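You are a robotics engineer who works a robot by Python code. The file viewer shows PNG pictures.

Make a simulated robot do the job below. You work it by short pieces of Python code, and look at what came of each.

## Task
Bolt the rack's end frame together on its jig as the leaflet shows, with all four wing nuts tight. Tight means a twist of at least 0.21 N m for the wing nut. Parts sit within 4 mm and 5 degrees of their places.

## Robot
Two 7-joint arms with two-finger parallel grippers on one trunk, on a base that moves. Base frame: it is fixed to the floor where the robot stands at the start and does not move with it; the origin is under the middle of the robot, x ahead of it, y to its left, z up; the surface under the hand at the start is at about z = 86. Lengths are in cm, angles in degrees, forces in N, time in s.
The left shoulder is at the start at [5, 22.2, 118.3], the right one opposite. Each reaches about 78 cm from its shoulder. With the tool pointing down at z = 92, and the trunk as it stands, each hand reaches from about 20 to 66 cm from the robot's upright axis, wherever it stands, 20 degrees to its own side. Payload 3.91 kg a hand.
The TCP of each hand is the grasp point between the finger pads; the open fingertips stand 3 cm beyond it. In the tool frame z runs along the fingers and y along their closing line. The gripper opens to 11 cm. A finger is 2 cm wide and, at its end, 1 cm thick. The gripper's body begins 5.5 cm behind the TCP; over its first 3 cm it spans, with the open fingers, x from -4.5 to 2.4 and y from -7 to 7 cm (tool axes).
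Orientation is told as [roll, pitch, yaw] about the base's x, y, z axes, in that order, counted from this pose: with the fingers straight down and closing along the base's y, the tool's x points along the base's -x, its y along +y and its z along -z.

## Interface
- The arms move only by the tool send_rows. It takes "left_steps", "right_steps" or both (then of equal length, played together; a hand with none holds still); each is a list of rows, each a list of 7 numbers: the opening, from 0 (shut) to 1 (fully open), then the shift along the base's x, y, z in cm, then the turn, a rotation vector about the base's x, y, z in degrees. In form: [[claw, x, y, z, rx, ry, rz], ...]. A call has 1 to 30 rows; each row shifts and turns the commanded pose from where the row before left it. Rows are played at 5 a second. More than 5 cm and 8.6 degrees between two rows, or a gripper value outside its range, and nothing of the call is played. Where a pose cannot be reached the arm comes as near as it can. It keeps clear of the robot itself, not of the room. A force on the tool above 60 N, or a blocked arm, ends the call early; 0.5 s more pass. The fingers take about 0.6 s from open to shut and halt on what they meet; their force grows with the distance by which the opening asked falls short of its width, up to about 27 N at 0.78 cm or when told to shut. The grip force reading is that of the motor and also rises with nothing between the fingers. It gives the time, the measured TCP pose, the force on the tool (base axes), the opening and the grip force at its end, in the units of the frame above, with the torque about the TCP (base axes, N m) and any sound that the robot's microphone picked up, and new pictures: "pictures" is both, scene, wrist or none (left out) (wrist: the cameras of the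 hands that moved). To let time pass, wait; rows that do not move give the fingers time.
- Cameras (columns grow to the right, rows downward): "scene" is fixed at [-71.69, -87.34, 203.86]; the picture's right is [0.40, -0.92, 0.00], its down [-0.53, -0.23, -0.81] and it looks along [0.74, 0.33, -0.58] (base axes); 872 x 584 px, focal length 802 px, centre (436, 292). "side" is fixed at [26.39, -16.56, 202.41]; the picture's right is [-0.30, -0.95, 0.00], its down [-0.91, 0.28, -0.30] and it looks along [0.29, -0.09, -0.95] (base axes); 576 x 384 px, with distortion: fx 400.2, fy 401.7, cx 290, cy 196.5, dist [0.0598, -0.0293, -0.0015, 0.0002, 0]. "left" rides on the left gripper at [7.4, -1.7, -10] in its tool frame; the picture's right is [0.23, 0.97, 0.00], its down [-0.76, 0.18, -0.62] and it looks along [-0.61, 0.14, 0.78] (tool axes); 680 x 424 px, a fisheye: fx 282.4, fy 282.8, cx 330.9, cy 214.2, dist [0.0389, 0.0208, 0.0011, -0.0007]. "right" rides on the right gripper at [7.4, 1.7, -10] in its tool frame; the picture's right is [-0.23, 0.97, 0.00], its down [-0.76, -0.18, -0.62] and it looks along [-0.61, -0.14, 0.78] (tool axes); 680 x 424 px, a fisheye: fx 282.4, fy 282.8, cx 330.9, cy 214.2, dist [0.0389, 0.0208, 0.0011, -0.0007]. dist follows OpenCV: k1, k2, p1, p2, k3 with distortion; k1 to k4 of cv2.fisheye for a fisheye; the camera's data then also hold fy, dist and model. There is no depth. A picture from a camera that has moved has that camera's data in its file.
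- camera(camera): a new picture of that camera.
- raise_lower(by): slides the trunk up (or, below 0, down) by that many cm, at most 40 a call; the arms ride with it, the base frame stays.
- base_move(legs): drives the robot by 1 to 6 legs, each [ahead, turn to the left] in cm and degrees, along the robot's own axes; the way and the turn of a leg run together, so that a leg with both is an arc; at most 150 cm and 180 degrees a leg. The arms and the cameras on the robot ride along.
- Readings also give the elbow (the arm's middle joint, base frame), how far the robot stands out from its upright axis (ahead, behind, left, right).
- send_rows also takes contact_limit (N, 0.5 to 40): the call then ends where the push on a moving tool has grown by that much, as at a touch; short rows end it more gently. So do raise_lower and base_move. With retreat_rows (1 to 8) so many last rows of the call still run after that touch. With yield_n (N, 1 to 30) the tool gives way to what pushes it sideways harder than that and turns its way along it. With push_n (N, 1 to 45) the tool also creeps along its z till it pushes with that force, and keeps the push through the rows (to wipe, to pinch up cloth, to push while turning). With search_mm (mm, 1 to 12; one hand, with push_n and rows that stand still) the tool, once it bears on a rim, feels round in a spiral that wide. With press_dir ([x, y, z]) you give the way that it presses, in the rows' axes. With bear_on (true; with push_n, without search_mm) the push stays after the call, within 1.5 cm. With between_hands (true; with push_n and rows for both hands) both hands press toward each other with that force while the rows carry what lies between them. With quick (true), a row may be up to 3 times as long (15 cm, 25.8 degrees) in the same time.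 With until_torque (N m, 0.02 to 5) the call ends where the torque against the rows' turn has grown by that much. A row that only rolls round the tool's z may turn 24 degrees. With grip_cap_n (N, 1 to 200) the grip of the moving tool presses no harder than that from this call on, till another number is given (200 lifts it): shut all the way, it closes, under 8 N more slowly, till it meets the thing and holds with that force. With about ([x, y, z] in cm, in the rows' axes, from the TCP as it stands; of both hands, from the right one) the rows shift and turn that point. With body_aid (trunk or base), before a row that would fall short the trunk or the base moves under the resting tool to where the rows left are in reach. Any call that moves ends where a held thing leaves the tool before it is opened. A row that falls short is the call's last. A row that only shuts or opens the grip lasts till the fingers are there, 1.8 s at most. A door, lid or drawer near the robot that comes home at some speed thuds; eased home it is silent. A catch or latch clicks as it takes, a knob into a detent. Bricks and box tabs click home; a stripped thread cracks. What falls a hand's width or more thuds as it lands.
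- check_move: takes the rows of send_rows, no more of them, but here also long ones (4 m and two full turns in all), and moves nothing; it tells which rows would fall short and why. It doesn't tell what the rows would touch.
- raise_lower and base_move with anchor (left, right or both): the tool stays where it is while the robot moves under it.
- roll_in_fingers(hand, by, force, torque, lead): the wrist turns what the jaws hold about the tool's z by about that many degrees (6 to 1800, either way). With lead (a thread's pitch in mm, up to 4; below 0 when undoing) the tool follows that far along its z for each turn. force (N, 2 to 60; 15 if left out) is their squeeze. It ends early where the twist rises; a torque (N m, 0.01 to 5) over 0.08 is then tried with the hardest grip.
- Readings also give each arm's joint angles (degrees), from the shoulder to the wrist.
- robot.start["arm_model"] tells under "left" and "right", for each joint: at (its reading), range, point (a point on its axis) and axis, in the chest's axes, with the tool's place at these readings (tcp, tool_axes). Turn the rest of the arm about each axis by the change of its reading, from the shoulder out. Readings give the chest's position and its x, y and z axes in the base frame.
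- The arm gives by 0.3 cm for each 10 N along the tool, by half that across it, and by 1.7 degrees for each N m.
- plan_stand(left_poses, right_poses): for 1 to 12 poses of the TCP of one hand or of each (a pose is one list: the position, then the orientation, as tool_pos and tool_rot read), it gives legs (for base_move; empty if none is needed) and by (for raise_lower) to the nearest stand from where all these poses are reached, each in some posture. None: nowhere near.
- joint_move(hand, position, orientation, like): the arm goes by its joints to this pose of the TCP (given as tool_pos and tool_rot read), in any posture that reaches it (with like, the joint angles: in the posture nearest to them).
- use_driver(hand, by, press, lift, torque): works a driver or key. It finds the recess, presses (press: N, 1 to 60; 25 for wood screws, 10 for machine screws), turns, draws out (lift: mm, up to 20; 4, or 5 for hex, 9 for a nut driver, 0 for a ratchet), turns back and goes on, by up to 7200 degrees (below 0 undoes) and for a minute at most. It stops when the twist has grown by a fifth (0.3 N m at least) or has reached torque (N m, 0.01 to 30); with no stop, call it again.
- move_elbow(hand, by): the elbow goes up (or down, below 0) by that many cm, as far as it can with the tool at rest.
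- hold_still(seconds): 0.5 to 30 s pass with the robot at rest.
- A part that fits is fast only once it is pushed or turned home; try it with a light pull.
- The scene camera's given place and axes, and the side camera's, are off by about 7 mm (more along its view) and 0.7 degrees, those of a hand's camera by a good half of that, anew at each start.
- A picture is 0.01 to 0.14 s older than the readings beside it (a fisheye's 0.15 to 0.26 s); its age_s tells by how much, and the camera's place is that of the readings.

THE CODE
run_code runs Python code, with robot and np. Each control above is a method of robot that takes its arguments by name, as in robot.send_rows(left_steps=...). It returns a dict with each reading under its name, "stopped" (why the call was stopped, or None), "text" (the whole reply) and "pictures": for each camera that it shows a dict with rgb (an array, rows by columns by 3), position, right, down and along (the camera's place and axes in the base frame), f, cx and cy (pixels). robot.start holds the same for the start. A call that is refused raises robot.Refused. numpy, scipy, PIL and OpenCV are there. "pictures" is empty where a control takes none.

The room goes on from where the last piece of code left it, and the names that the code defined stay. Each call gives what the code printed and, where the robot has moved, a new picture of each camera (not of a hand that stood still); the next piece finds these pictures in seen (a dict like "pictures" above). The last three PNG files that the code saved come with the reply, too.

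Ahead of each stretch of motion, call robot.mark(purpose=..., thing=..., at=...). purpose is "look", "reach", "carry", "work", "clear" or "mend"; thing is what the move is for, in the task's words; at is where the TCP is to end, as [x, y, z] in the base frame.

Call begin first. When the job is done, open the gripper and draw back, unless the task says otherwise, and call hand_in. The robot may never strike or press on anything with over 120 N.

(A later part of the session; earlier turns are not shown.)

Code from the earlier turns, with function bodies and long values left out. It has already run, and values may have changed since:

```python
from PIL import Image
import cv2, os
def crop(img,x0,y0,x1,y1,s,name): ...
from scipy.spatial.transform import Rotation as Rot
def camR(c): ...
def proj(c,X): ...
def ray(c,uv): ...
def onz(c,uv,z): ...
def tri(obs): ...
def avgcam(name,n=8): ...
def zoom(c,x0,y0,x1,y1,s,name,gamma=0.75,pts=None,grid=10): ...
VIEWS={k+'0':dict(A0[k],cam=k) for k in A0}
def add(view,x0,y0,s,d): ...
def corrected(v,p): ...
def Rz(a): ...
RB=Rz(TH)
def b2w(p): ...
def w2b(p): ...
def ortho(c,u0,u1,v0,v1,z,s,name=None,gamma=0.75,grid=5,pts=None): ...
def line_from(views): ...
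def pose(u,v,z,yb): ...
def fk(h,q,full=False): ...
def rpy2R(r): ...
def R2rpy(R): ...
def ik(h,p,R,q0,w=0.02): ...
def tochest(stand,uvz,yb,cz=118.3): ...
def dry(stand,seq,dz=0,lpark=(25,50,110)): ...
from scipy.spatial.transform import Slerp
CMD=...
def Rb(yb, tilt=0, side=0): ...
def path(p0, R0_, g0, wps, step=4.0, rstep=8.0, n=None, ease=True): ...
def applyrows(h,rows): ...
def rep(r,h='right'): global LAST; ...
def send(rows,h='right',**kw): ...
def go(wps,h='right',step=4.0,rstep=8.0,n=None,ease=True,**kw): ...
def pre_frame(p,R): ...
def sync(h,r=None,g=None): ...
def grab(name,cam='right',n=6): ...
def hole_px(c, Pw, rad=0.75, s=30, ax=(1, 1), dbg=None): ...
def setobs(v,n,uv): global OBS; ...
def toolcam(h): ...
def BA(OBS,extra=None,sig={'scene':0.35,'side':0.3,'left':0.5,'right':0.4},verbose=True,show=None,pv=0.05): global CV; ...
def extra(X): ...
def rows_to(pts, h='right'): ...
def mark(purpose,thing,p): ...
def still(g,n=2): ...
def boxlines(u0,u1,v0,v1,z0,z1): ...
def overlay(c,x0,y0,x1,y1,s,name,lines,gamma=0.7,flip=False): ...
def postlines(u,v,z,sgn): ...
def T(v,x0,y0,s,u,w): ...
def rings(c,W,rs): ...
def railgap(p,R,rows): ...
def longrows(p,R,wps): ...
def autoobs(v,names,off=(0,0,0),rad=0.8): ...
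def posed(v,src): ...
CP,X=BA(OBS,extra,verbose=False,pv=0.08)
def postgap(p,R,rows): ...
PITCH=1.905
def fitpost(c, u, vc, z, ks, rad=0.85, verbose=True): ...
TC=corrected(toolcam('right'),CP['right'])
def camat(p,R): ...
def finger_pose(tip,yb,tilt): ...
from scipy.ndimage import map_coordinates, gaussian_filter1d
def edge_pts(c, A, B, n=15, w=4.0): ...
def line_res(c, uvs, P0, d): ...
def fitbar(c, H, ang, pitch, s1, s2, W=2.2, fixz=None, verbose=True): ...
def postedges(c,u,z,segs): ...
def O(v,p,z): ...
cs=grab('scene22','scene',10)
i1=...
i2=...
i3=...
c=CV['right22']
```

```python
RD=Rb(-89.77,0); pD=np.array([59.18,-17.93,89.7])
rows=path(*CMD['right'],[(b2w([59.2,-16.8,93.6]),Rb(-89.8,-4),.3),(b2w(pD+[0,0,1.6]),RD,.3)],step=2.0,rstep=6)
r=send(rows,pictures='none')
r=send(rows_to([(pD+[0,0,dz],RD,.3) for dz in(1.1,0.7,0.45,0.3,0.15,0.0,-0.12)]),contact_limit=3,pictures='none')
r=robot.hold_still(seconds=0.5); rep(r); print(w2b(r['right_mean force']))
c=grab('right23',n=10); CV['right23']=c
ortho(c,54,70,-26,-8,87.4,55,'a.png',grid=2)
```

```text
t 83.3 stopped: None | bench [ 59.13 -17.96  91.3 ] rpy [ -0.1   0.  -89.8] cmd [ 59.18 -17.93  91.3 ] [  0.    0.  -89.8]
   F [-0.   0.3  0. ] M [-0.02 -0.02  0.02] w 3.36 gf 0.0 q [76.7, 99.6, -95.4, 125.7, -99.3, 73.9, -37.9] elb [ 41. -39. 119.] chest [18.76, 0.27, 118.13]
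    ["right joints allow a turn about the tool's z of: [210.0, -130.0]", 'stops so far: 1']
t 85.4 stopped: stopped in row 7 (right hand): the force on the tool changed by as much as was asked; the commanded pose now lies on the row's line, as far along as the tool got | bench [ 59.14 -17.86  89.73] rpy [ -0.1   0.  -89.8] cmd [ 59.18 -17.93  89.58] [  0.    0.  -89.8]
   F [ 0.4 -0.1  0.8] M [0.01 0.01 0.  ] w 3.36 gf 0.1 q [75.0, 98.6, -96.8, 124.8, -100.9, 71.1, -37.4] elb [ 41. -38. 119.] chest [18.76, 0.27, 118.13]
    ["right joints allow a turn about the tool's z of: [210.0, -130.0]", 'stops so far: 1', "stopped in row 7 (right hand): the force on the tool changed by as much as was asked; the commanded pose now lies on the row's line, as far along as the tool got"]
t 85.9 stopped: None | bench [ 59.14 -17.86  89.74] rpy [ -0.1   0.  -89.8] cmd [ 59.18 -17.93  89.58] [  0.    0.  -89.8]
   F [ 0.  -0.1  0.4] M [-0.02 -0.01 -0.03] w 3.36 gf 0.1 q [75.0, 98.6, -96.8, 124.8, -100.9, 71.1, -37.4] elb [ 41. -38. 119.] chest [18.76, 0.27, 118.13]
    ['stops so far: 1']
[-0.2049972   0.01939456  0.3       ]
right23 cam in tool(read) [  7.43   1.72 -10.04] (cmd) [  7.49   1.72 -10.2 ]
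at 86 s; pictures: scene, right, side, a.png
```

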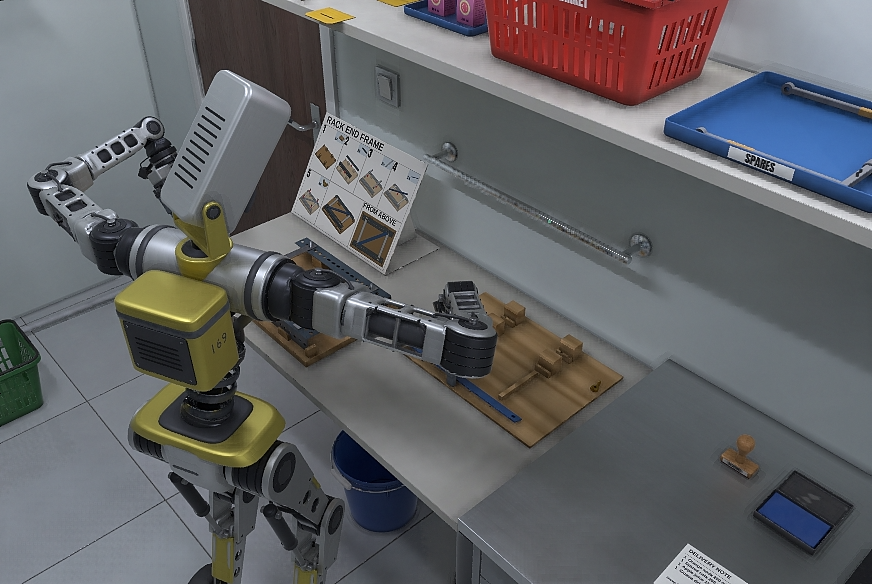

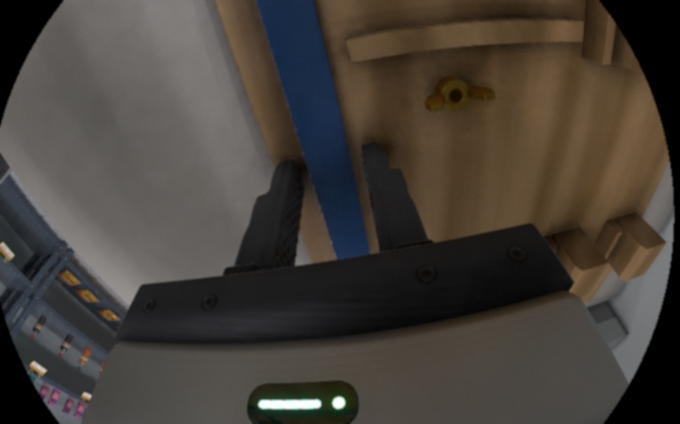

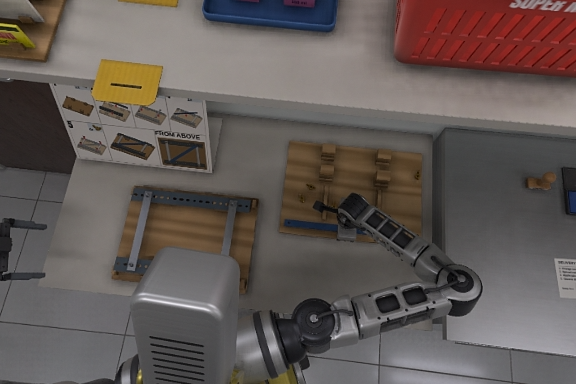

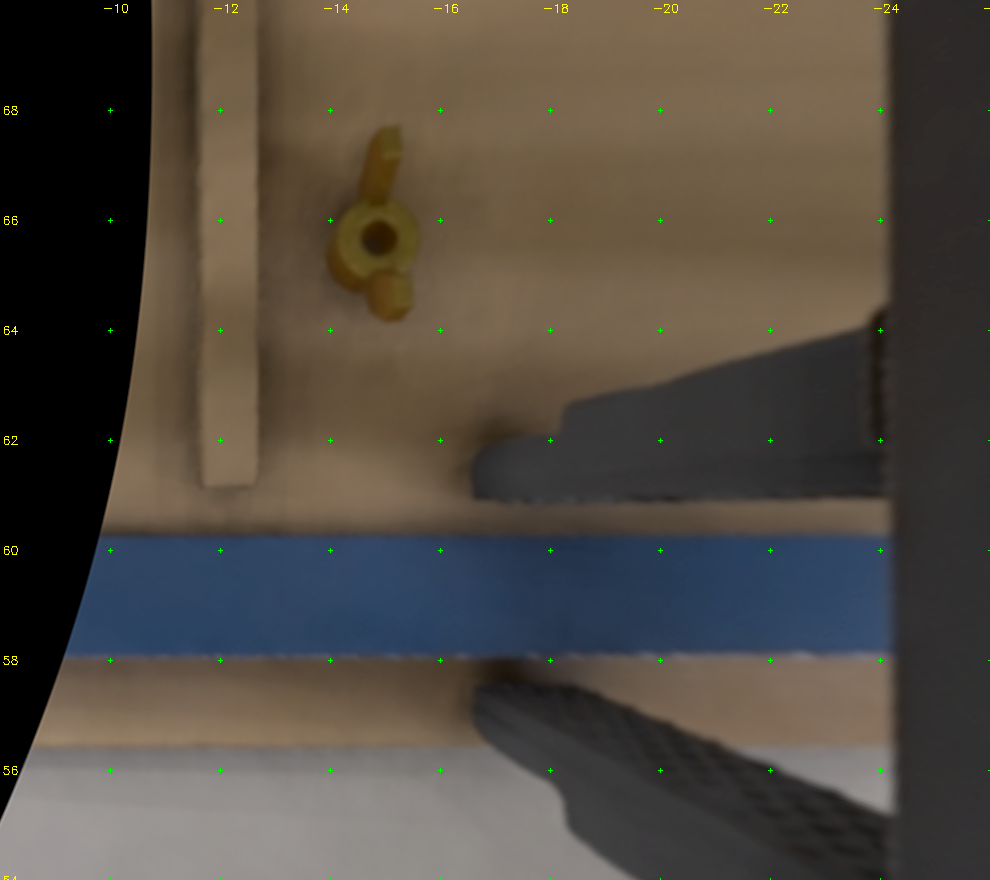

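```python
CMD['right'][0]=b2w([59.18,-17.93,89.71])
r=send(still(0,3),pictures='none')
r=robot.hold_still(seconds=0.5); rep(r); print(w2b(r['right_mean force']))
c=grab('right24',n=10); CV['right24']=c
cs2=grab('scene24','scene',10)
ortho(c,54,70,-26,-8,87.4,55,'a.png',grid=2)
i1=cv2.resize(cs['rgb'][380:435,470:535],None,fx=10,fy=10,interpolation=cv2.INTER_CUBIC); i2=cv2.resize(cs2['rgb'][380:435,470:535],None,fx=10,fy=10,interpolation=cv2.INTER_CUBIC)
Image.fromarray(np.hstack([i1,i2])).save('b.png')
for v in('right23','right24'):
    print(v,'n3',np.round(hole_px(CV[v],b2w([65.6,-14.85,87.5]),0.45)[1],3),np.round(w2b(CV[v]['position']),2))
for cc in(cs,cs2): print(np.round(hole_px(cc,b2w([59.29,-33.85,87.45]),0.7)[1],2))
```

```text
t 86.8 stopped: None | bench [ 59.12 -17.86  89.73] rpy [ -0.1   0.  -89.8] cmd [ 59.18 -17.93  89.71] [  0.    0.  -89.8]
   F [-0.8  0.2 -0.2] M [-0.01 -0.01 -0.02] w 2.17 gf 26.8 q [75.0, 98.6, -96.9, 124.8, -100.9, 71.1, -37.4] elb [ 41. -38. 119.] chest [18.75, 0.27, 118.13]
    ["right joints allow a turn about the tool's z of: [210.0, -130.0]", 'stops so far: 1']
t 87.3 stopped: None | bench [ 59.12 -17.86  89.73] rpy [ -0.1   0.  -89.8] cmd [ 59.18 -17.93  89.71] [  0.    0.  -89.8]
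   F [-0.7 -0.5 -0.5] M [ 0.02 -0.    0.06] w 2.17 gf 26.8 q [75.0, 98.6, -96.9, 124.8, -100.9, 71.1, -37.4] elb [ 41. -38. 119.] chest [18.75, 0.27, 118.13]
    ['stops so far: 1']
[-0.82245168  0.55684219  0.01      ]
right24 cam in tool(read) [  7.43   1.72 -10.05] (cmd) [  7.49   1.69 -10.07]
right23 n3 [ 65.613 -14.863  87.5  ] [ 60.78 -10.69  99.77]
right24 n3 [ 65.613 -14.866  87.5  ] [ 60.76 -10.69  99.77]
[ 59.33 -33.78  87.45]
[ 59.31 -33.8   87.45]
at 87 s; pictures: scene, right, side, a.png, b.png
```

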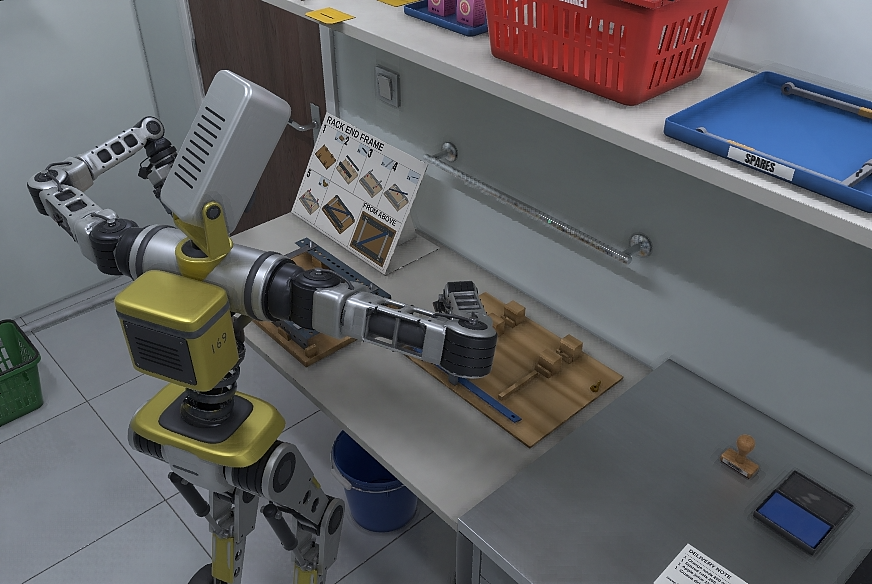

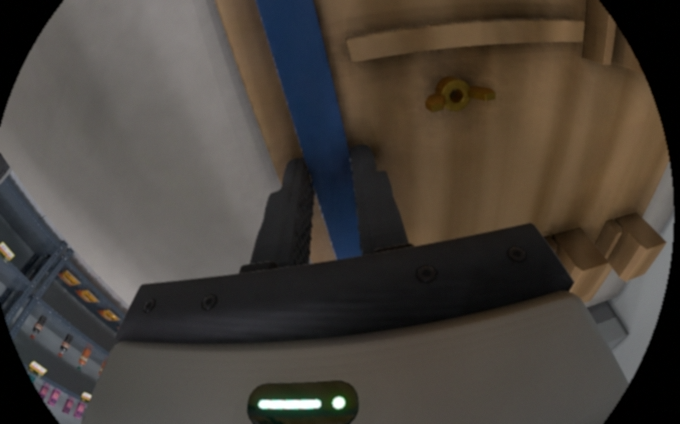

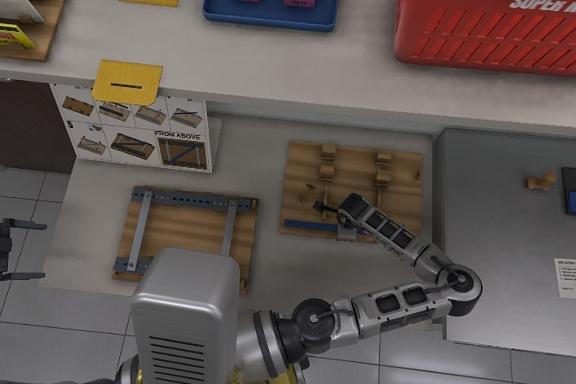

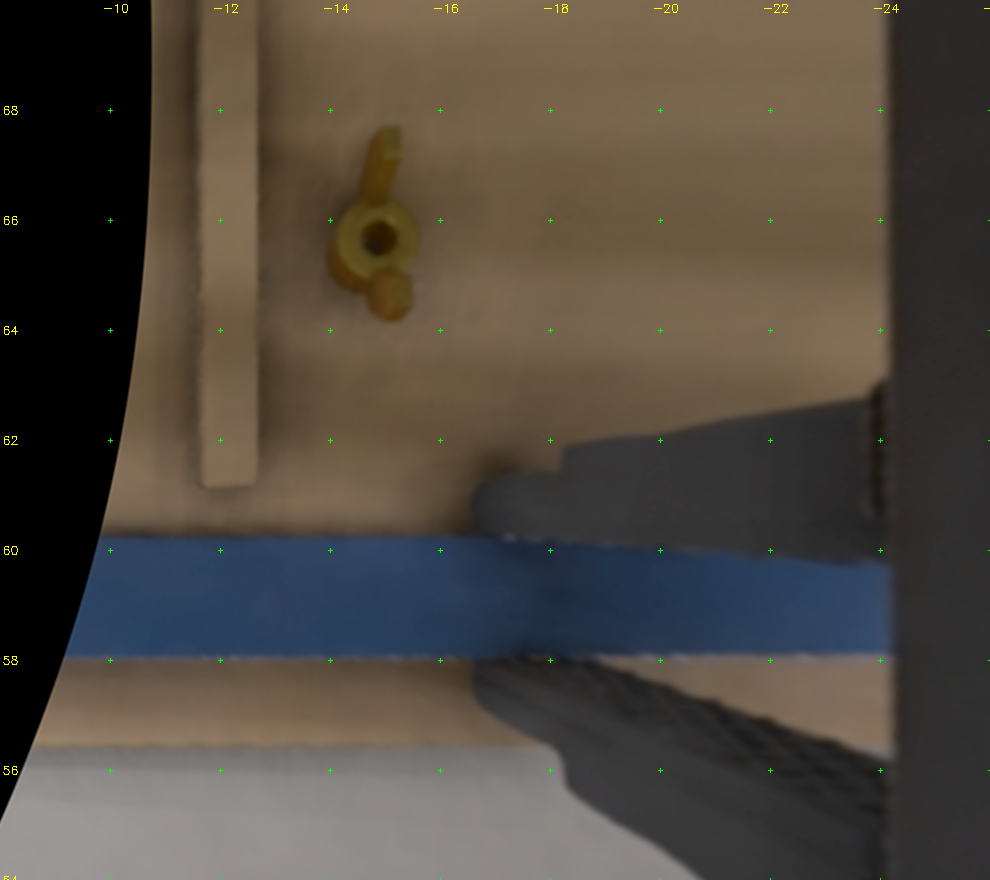

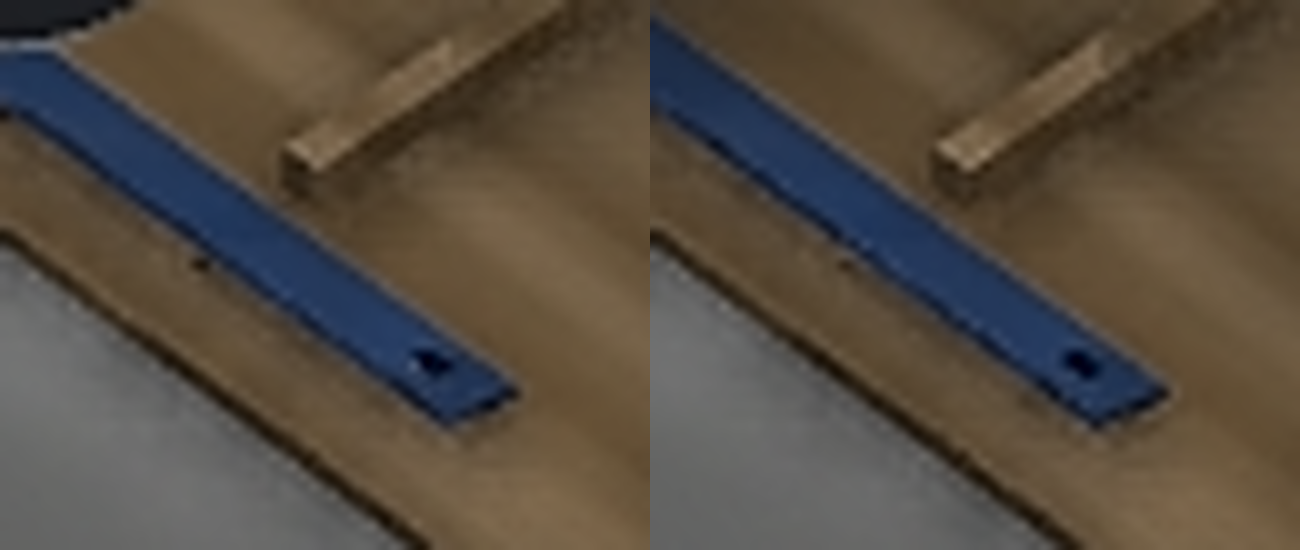

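```python
c24=CV['right24']
def w2c(c,p): return camR(c)@(b2w(p)-c['position'])
def c2b(c,q): return w2b(c['position']+camR(c).T@q)
dirv=np.array([0.12,-31.83,0]); dirv/=np.linalg.norm(dirv)
HL=np.array([59.13,-1.89,87.33]); HR=HL+31.83*dirv
lat=np.array([np.cos(np.radians(13)),0,-np.sin(np.radians(13))])
Dc=dict(L=w2c(c24,HL),R=w2c(c24,HR),lat=camR(c24)@b2w(lat))
Dt={k:(TC['position']+camR(TC).T@Dc[k]) for k in 'LR'}; latt=camR(TC).T@Dc['lat']
print(Dt,latt)
def frame(a,l):
    a=a/np.linalg.norm(a); l=l-a*(a@l); l/=np.linalg.norm(l); return np.stack([a,l,np.cross(a,l)],1)
SNL=np.array([41.6,39.26]); SFR=np.array([61.58,14.47])
def diagpose(z,mid=(SNL+SFR)/2,d=SNL-SFR):
    a=b2w(np.r_[d,0]); l=np.cross(a,[0,0,1.])
    R=frame(a,l)@frame(Dt['L']-Dt['R'],latt).T
    return np.r_[mid,z]-w2b(R@((Dt['L']+Dt['R'])/2)),R
pH,RH=diagpose(94.9); print(pH,R2rpy(RB.T@RH))
Rm=Slerp([0,1],Rot.from_matrix([RD,RH]))
wps=[([59.18,-17.93,93],RD,0),([58.8,-15,98.5],Rm(0.03).as_matrix(),0),([55,6,100],Rm(0.5).as_matrix(),0),(pH+[0.5,-3.5,1.7],Rm(0.95).as_matrix(),0),(pH,RH,0)]
rows=path(*CMD['right'],[(b2w(p),R_,g) for p,R_,g in wps],step=3.0,rstep=6)
print(len(rows),robot.check_move(right_steps=rows+[[0,0,0,-3,0,0,0]])['text'])
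mark('carry','blue diagonal bar',pH-[0,0,2.4])
r=send(rows,pictures='none')
r=robot.hold_still(seconds=0.5); rep(r); print(w2b(r['right_mean force']))
c=grab('right25',n=10); CV['right25']=c
cl=grab('left25','left',8); CV['left25']=cl
print('holes',np.round(c2b(c,Dc['L']),2),np.round(c2b(c,Dc['R']),2))
ortho(c,37,66,8,46,91.8,30,'a.png',grid=2)
zoom(cl,225,110,440,250,6,'b.png')
```

```text
{'L': array([15.96069812,  0.08444443,  2.44305385]), 'R': array([-15.8692687 ,   0.05641825,   2.47948386])} [-0.00427607  0.97474099  0.22329735]
[51.13561953 26.44360705 97.28345572] [ 12.90257516  -0.07518527 -51.09769032]
19 every row is in reach
t 91.6 stopped: None | bench [51.11 26.28 97.34] rpy [ 13.1  -0.3 -50.9] cmd [51.14 26.44 97.28] [ 12.9  -0.1 -51.1]
   F [-0.6  0.1 -2.4] M [-0.01  0.02  0.01] w 2.17 gf 26.9 q [85.2, 13.5, -89.1, 107.1, -107.3, 89.0, -10.6] elb [ 59.  -3. 116.] chest [18.77, 0.17, 117.88]
    ["right joints allow a turn about the tool's z of: [190.0, -160.0]", 'stops so far: 1']
t 92.1 stopped: None | bench [51.11 26.3  97.34] rpy [ 13.   -0.3 -51.1] cmd [51.14 26.44 97.28] [ 12.9  -0.1 -51.1]
   F [-0.5  1.1 -1.8] M [0.01 0.02 0.02] w 2.17 gf 27.2 q [85.1, 13.5, -89.1, 107.0, -107.3, 89.0, -10.6] elb [ 59.  -3. 116.] chest [18.78, 0.18, 117.88]
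    ['stops so far: 1']
[-0.01490878  0.05897227 -1.89      ]
right25 cam in tool(read) [ 7.47  1.85 -9.92] (cmd) [ 7.41  1.73 -9.97]
left25 cam in tool(read) [  7.52  -1.82 -10.02] (cmd) [  7.53  -1.8  -10.01]
holes [41.61 39.25 94.86] [61.61 14.49 94.91]
at 92 s; pictures: scene, right, side, a.png, b.png
```

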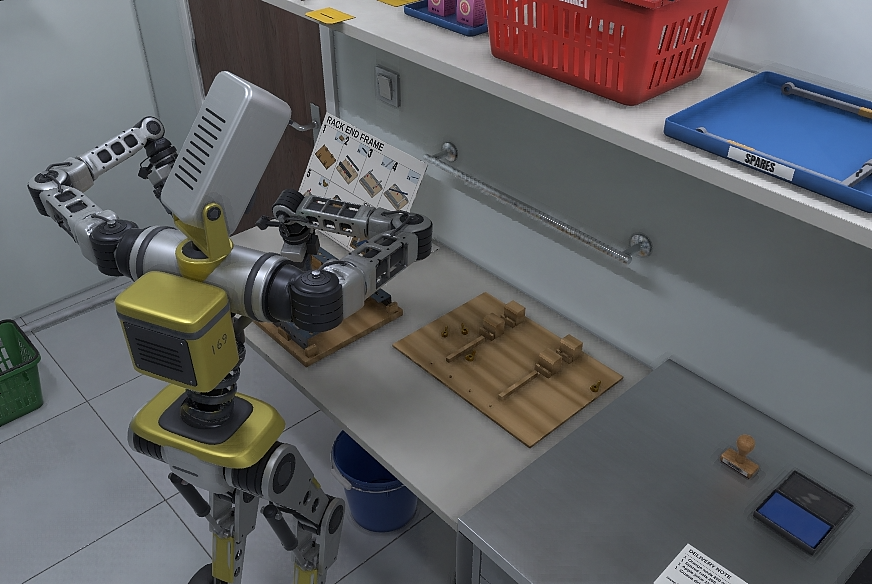

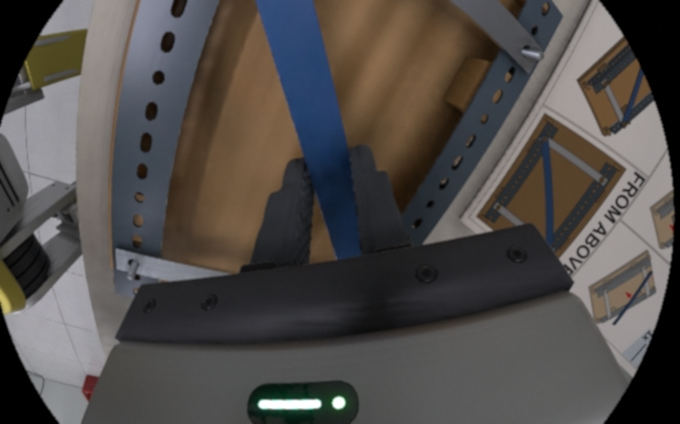

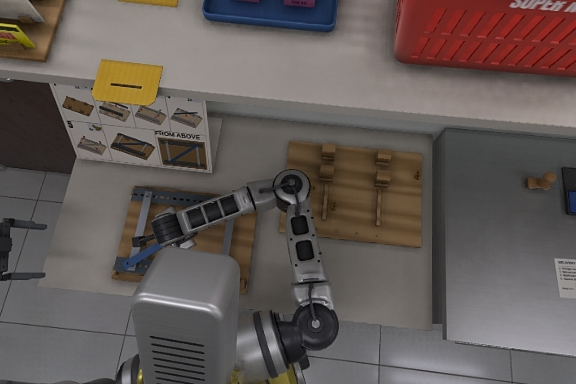

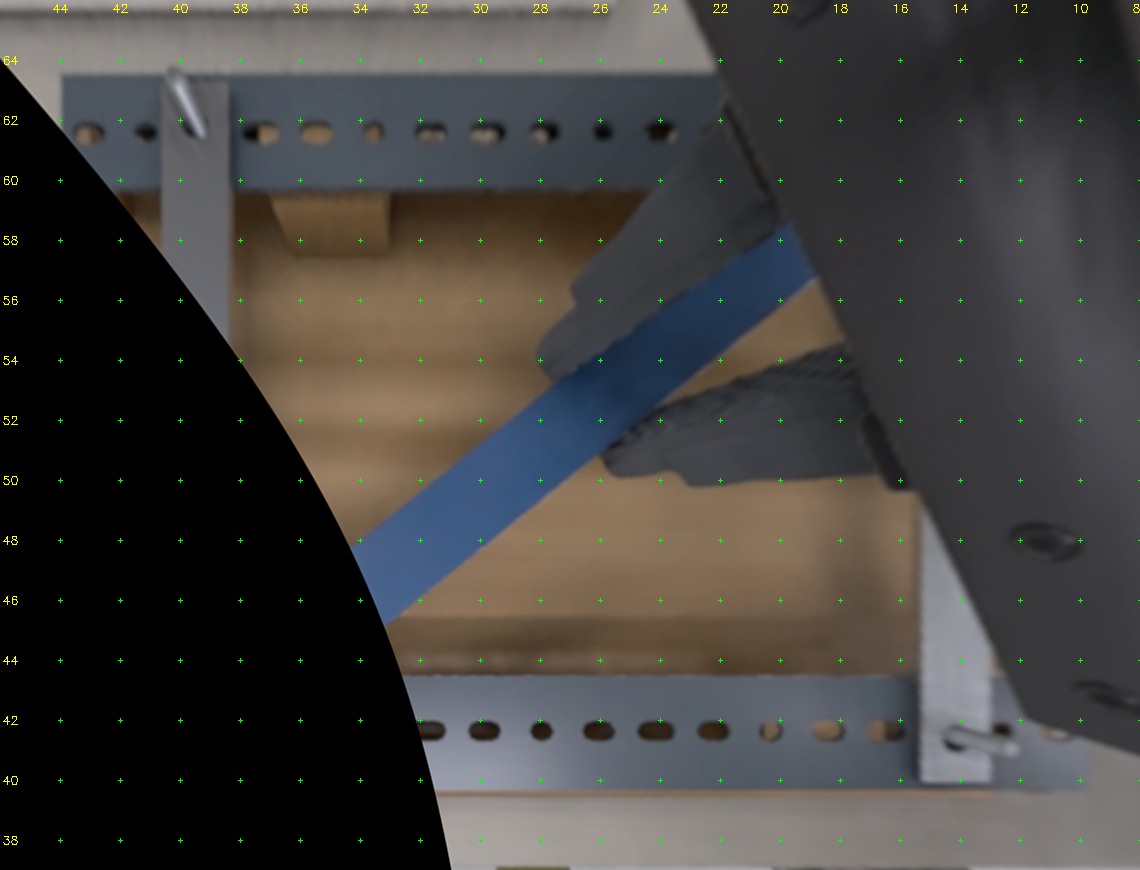

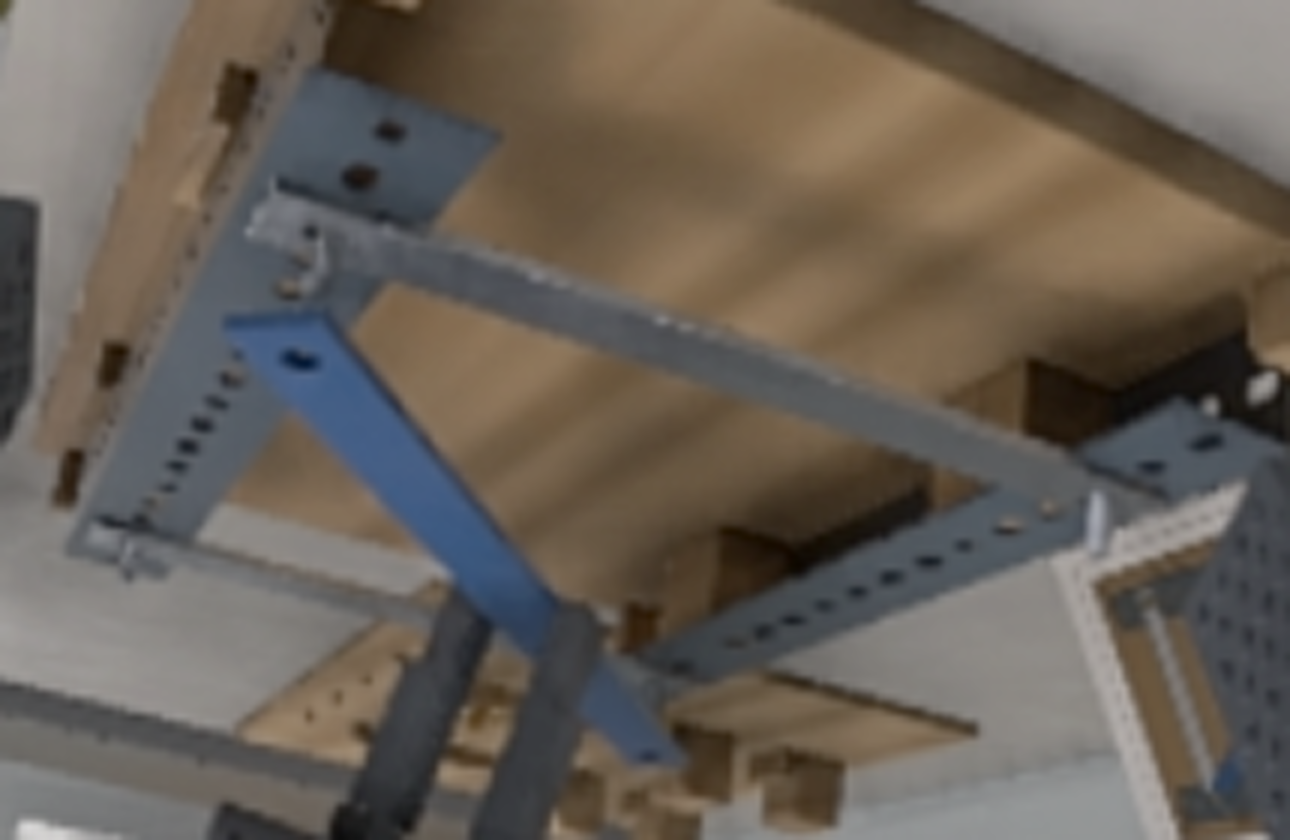

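```python
c=CV['right25']
print('near',[np.round(hole_px(c,b2w([41.65,26.95+(6.5-k)*PITCH,91.8]),0.85)[1][:2]-[0,(6.5-k)*PITCH],2).tolist() for k in [5,6,7,8,9,10,11]], postedges(c,41.6,91.8,[(16.5,31)]))
print('far',[np.round(hole_px(c,b2w([61.6,26.9+(6.5-k)*PITCH,91.8]),0.85)[1][:2]-[0,(6.5-k)*PITCH],2).tolist() for k in [-1,2,3,4,5,6,7,8]], postedges(c,61.6,91.8,[(25,37)]))
# has the bar moved in the grip? compare its edges in camera coordinates
for v in('right24','right25'):
    cc=CV[v]; L,Rr=c2b(cc,Dc['L']),c2b(cc,Dc['R']); la=w2b(camR(cc).T@Dc['lat']); out=[]
    for sg,segs in((-1,[(8.8,14),(20,22)]),(1,[(8.8,14)])):
        d=(Rr-L)/31.83
        for a,b in segs:
            E=[e[0] for e in edge_pts(cc,L+sg*1.09*la+a*d,L+sg*1.09*la+b*d,10,3)]; res=line_res(cc,E,L+sg*1.09*la,d); out.append(np.round([res[:4].mean(),res[-4:].mean()],2).tolist())
    print(v,out)
# left camera: hole of the blue bar against the post's holes beside the stud
cl=CV['left25']
print('left cam post holes',[np.round(hole_px(cl,b2w([41.6,26.9+(6.5-k)*PITCH,91.8]),0.8)[1][:2]-[0,(6.5-k)*PITCH],2).tolist() for k in [-2,-1]])
print('left cam bar hole',np.round(hole_px(cl,b2w([41.6,39.25,94.86]),0.7)[1],2), 'B hole earlier',np.round(hole_px(CV['left19'],b2w([41.8,39.25,95.0]),0.7)[1],2),[np.round(hole_px(CV['left19'],b2w([41.6,26.9+(6.5-k)*PITCH,91.8]),0.8)[1][:2]-[0,(6.5-k)*PITCH],2).tolist() for k in [-2,-1]])
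VL=lambda p,z0,z1:[([p[0],p[1],z0],[p[0],p[1],z1])]
overlay(cl,255,135,300,185,20,'a.png',[((0,255,0),VL(SNL,91.8,94.86))])
overlay(cl,315,205,360,250,20,'b.png',[((0,255,0),VL(SFR,91.8,94.9))])
```

```text
near [[41.64, 26.99], [41.63, 26.99], [41.63, 26.99], [41.63, 26.98], [41.63, 26.97], [41.58, 26.96], [41.6, 26.91]] [(np.float64(39.65), np.float64(-0.12)), (np.float64(43.49), np.float64(-0.09))]
far [[61.59, 26.81], [61.59, 26.88], [61.64, 26.85], [61.7, 26.87], [61.62, 26.8], [61.63, 26.79], [61.6, 26.84], [61.63, 26.85]] [(np.float64(59.68), np.float64(0.35)), (np.float64(63.57), np.float64(-0.14))]
right24 [[0.46, 0.88], [0.3, 0.13], [0.42, 0.4]]
right25 [[0.64, 0.57], [0.48, -0.05], [0.38, 0.46]]
left cam post holes [[41.54, 26.76], [41.57, 26.62]]
left cam bar hole [41.63 38.63 94.86] B hole earlier [41.59 39.56 95.  ] [[41.62, 26.71], [41.63, 26.63]]
at 92 s; pictures: a.png, b.png
```

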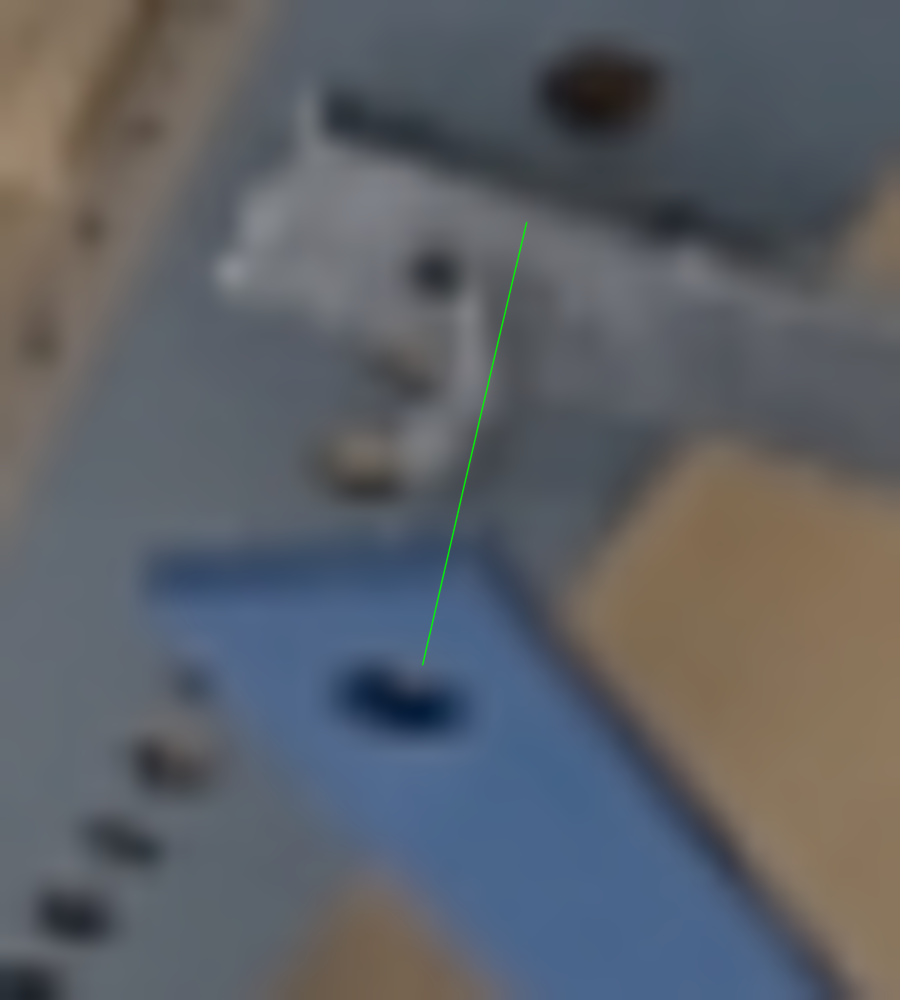

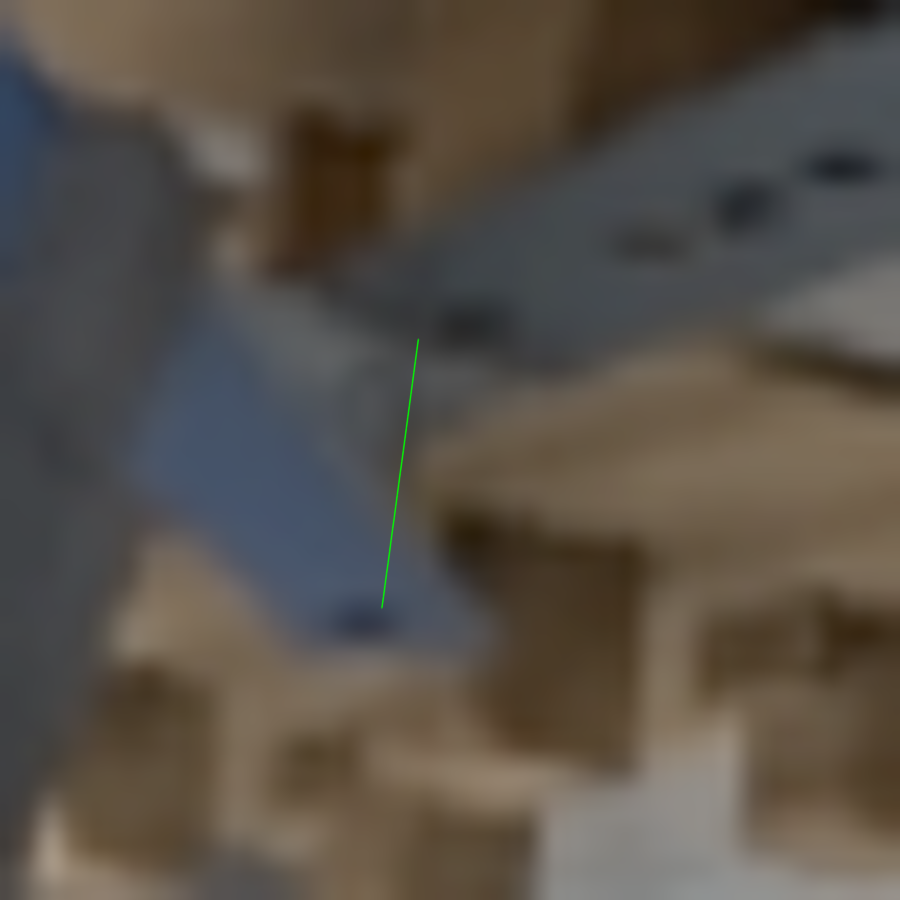

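```python
def darkc(c,uv,r=3.5):
    img=c['rgb'].astype(float).sum(2); uv=np.array(uv,float)
    for _ in range(3):
        g=np.arange(-r-1.5,r+1.51,.25); U,V=np.meshgrid(g,g); im=map_coordinates(img,[uv[1]+V-.5,uv[0]+U-.5],order=3,mode='nearest')
        rr=np.hypot(U,V*1.5); bg=np.median(im[(rr>r)&(rr<r+1.5)]); w=np.clip(bg-im-0.25*(bg-im.min()),0,None)*(rr<r+.5)
        uv=uv+[(w*U).sum()/w.sum(),(w*V).sum()/w.sum()]
    return uv
for v,uv,z in(('left19',(255+152/7,120+337/7),95.0),('left25',(255+400/20,135+702/20),94.86)):
    cc=CV[v]; h=w2b(onz(cc,darkc(cc,uv),z))
    ref=[w2b(onz(cc,darkc(cc,proj(cc,b2w([41.6,26.7+(6.5-k)*PITCH,91.8]))[0],4),91.8))[:2]-[0,-k*PITCH] for k in(-2,-1)]
    print(v,np.round(h,2),np.round(ref,2),np.round(h[:2]-np.mean(ref,0),2))
```

```text
left19 [41.58 39.57 95.  ] [[41.63 39.04]
 [41.62 39.03]] [-0.04  0.53]
left25 [41.63 38.62 94.86] [[41.54 39.14]
 [41.55 39.04]] [ 0.08 -0.47]
at 92 s; pictures: none, as the robot has not moved
```

```python
pH2=pH+[-0.04,0.05,0]; RH2=Rz(-0.05)@RH
r=send(rows_to([([pH2[0],pH2[1],z],RH2,0) for z in(96.9,96.6,96.35,96.1,95.85,95.6)]),contact_limit=3.5,pictures='none')
r=robot.hold_still(seconds=0.5); rep(r); print(w2b(r['right_mean force']))
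c=grab('right26',n=8); CV['right26']=c
cl=grab('left26','left',10); CV['left26']=cl
overlay(cl,255,135,300,185,20,'a.png',[])
overlay(cl,315,205,360,250,20,'b.png',[])
```

```text
t 93.6 stopped: None | bench [51.07 26.46 95.62] rpy [ 13.1  -0.3 -51.1] cmd [51.1  26.49 95.6 ] [ 12.9  -0.1 -51.1]
   F [ 0.1 -0.6 -1.6] M [ 0.01  0.04 -0.02] w 2.17 gf 26.8 q [83.6, 13.3, -90.7, 106.4, -109.4, 87.5, -10.5] elb [ 59.  -2. 115.] chest [18.78, 0.18, 117.88]
    ["right joints allow a turn about the tool's z of: [200.0, -160.0]", 'stops so far: 1']
t 94.1 stopped: None | bench [51.06 26.47 95.64] rpy [ 13.   -0.3 -51.1] cmd [51.1  26.49 95.6 ] [ 12.9  -0.1 -51.1]
   F [-0.4 -0.3 -1.5] M [-0.04  0.04  0.02] w 2.17 gf 27.3 q [83.6, 13.3, -90.6, 106.4, -109.4, 87.5, -10.5] elb [ 59.  -2. 115.] chest [18.78, 0.18, 117.88]
    ['stops so far: 1']
[-0.32401603 -0.20739723 -2.22      ]
right26 cam in tool(read) [ 7.27  1.77 -9.96] (cmd) [ 7.31  1.7  -9.98]
left26 cam in tool(read) [  7.52  -1.82 -10.01] (cmd) [  7.53  -1.8  -10.01]
at 94 s; pictures: scene, right, side, a.png, b.png
```

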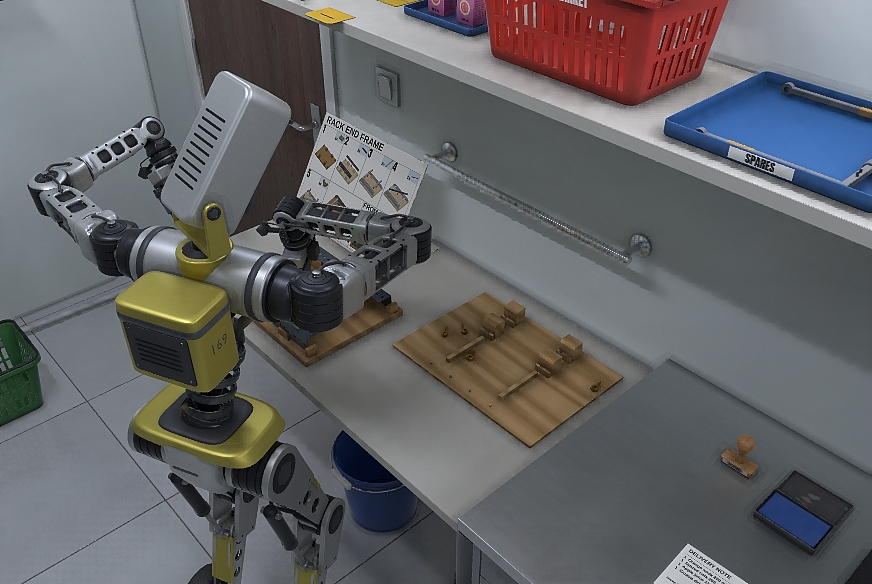

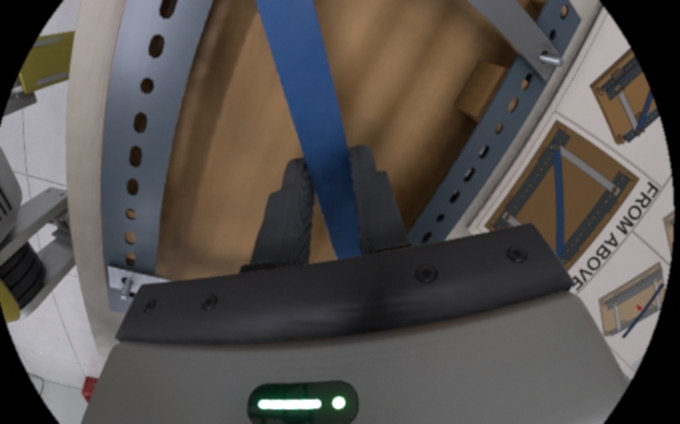

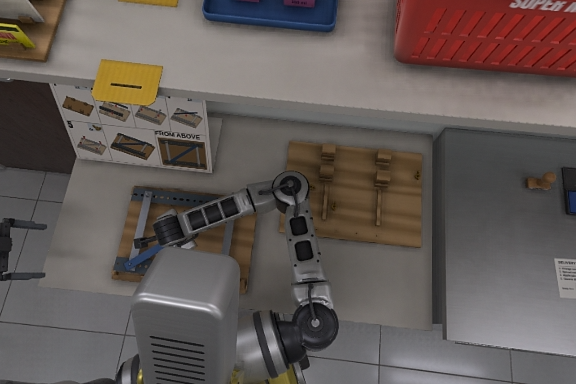

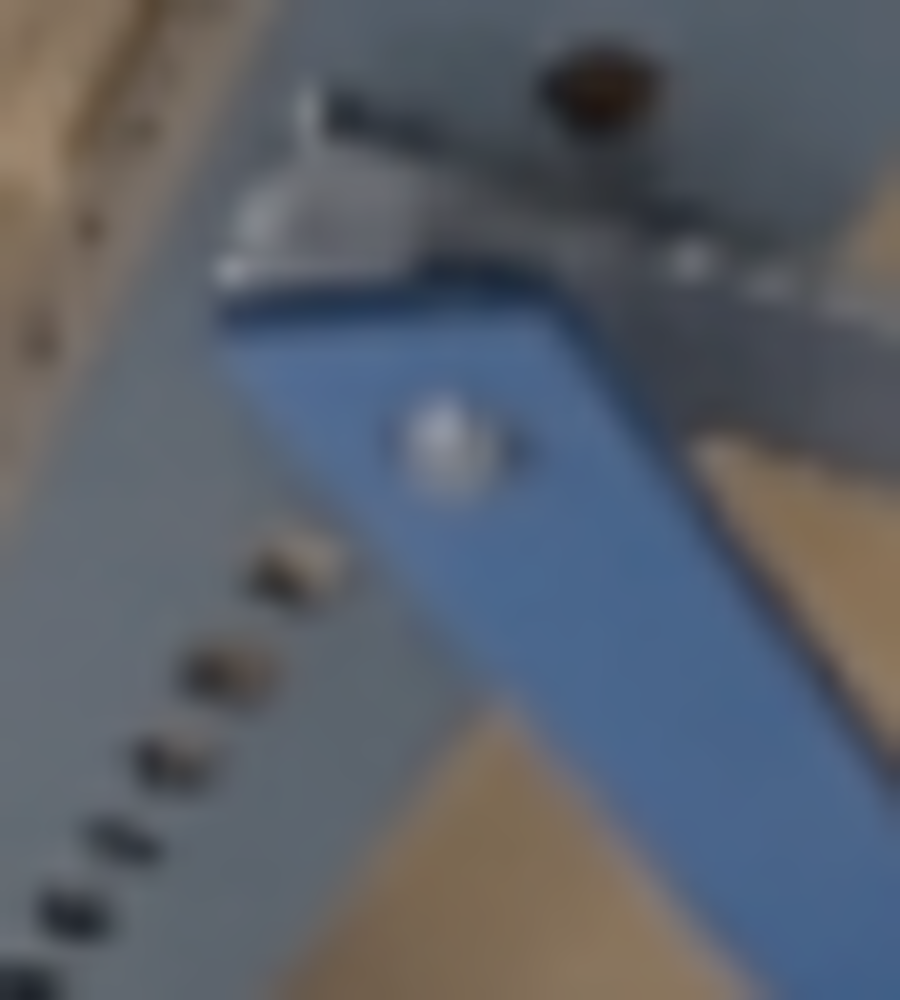

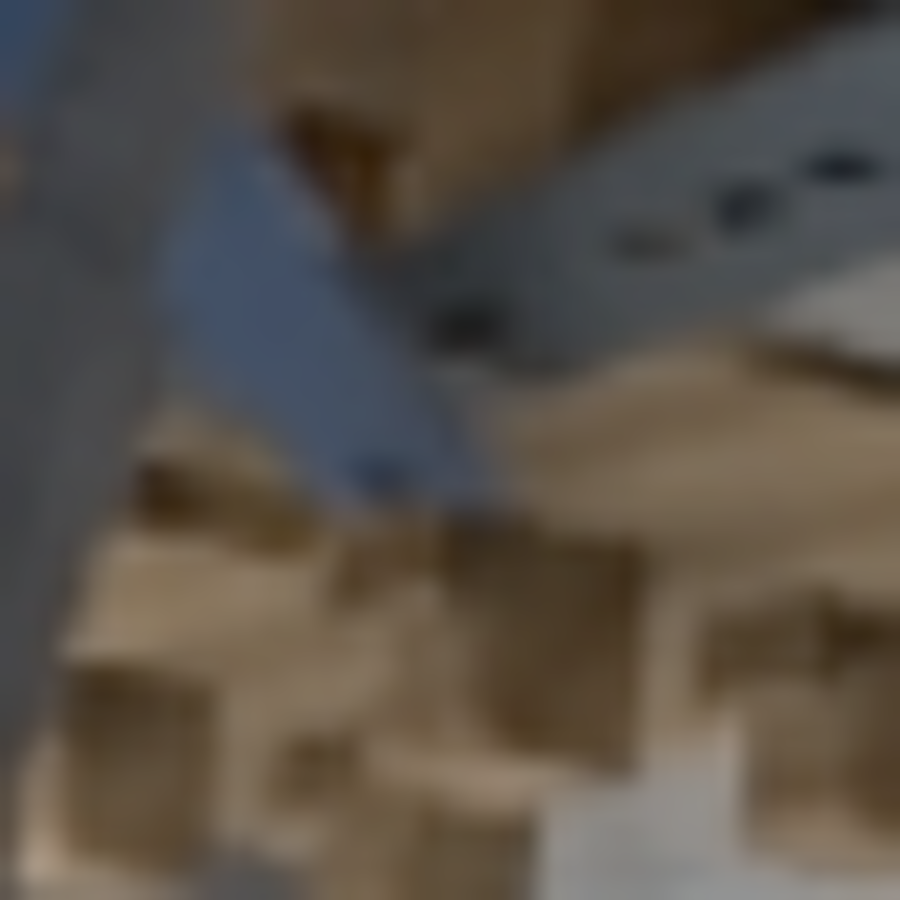

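```python
r=send(rows_to([([pH2[0],pH2[1],z],RH2,0) for z in(95.3,95.0,94.8,94.6,94.45,94.3)]),contact_limit=4.5,pictures='none')
r=robot.hold_still(seconds=0.5); rep(r); print(w2b(r['right_mean force']))
cl=grab('left27','left',10); CV['left27']=cl
zoom(cl,245,130,365,245,9,'a.png')
```

```text
t 95.6 stopped: stopped in row 5 (right hand): the force on the tool changed by as much as was asked; the commanded pose now lies on the row's line, as far along as the tool got | bench [51.17 26.49 94.94] rpy [ 13.   -0.3 -51.1] cmd [51.1  26.49 94.3 ] [ 12.9  -0.1 -51.1]
   F [ 0.   0.9 -2.5] M [ 0.   -0.01  0.  ] w 2.17 gf 27.0 q [82.9, 13.3, -91.3, 106.2, -110.2, 86.9, -10.5] elb [ 59.  -2. 114.] chest [18.78, 0.18, 117.88]
    ["right joints allow a turn about the tool's z of: [200.0, -160.0]", 'stops so far: 1', "stopped in row 5 (right hand): the force on the tool changed by as much as was asked; the commanded pose now lies on the row's line, as far along as the tool got"]
t 96.1 stopped: None | bench [51.18 26.51 94.94] rpy [ 13.   -0.3 -51.1] cmd [51.1  26.49 94.3 ] [ 12.9  -0.1 -51.1]
   F [ 0.2  1.2 -2.8] M [0.02 0.02 0.02] w 2.17 gf 26.4 q [82.9, 13.3, -91.3, 106.2, -110.2, 86.9, -10.5] elb [ 59.  -2. 114.] chest [18.78, 0.18, 117.88]
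    ['stops so far: 1']
[-0.39047412 -0.10549864 -2.46      ]
left27 cam in tool(read) [  7.51  -1.82 -10.02] (cmd) [  7.52  -1.8  -10.01]
at 96 s; pictures: scene, right, side, a.png
```

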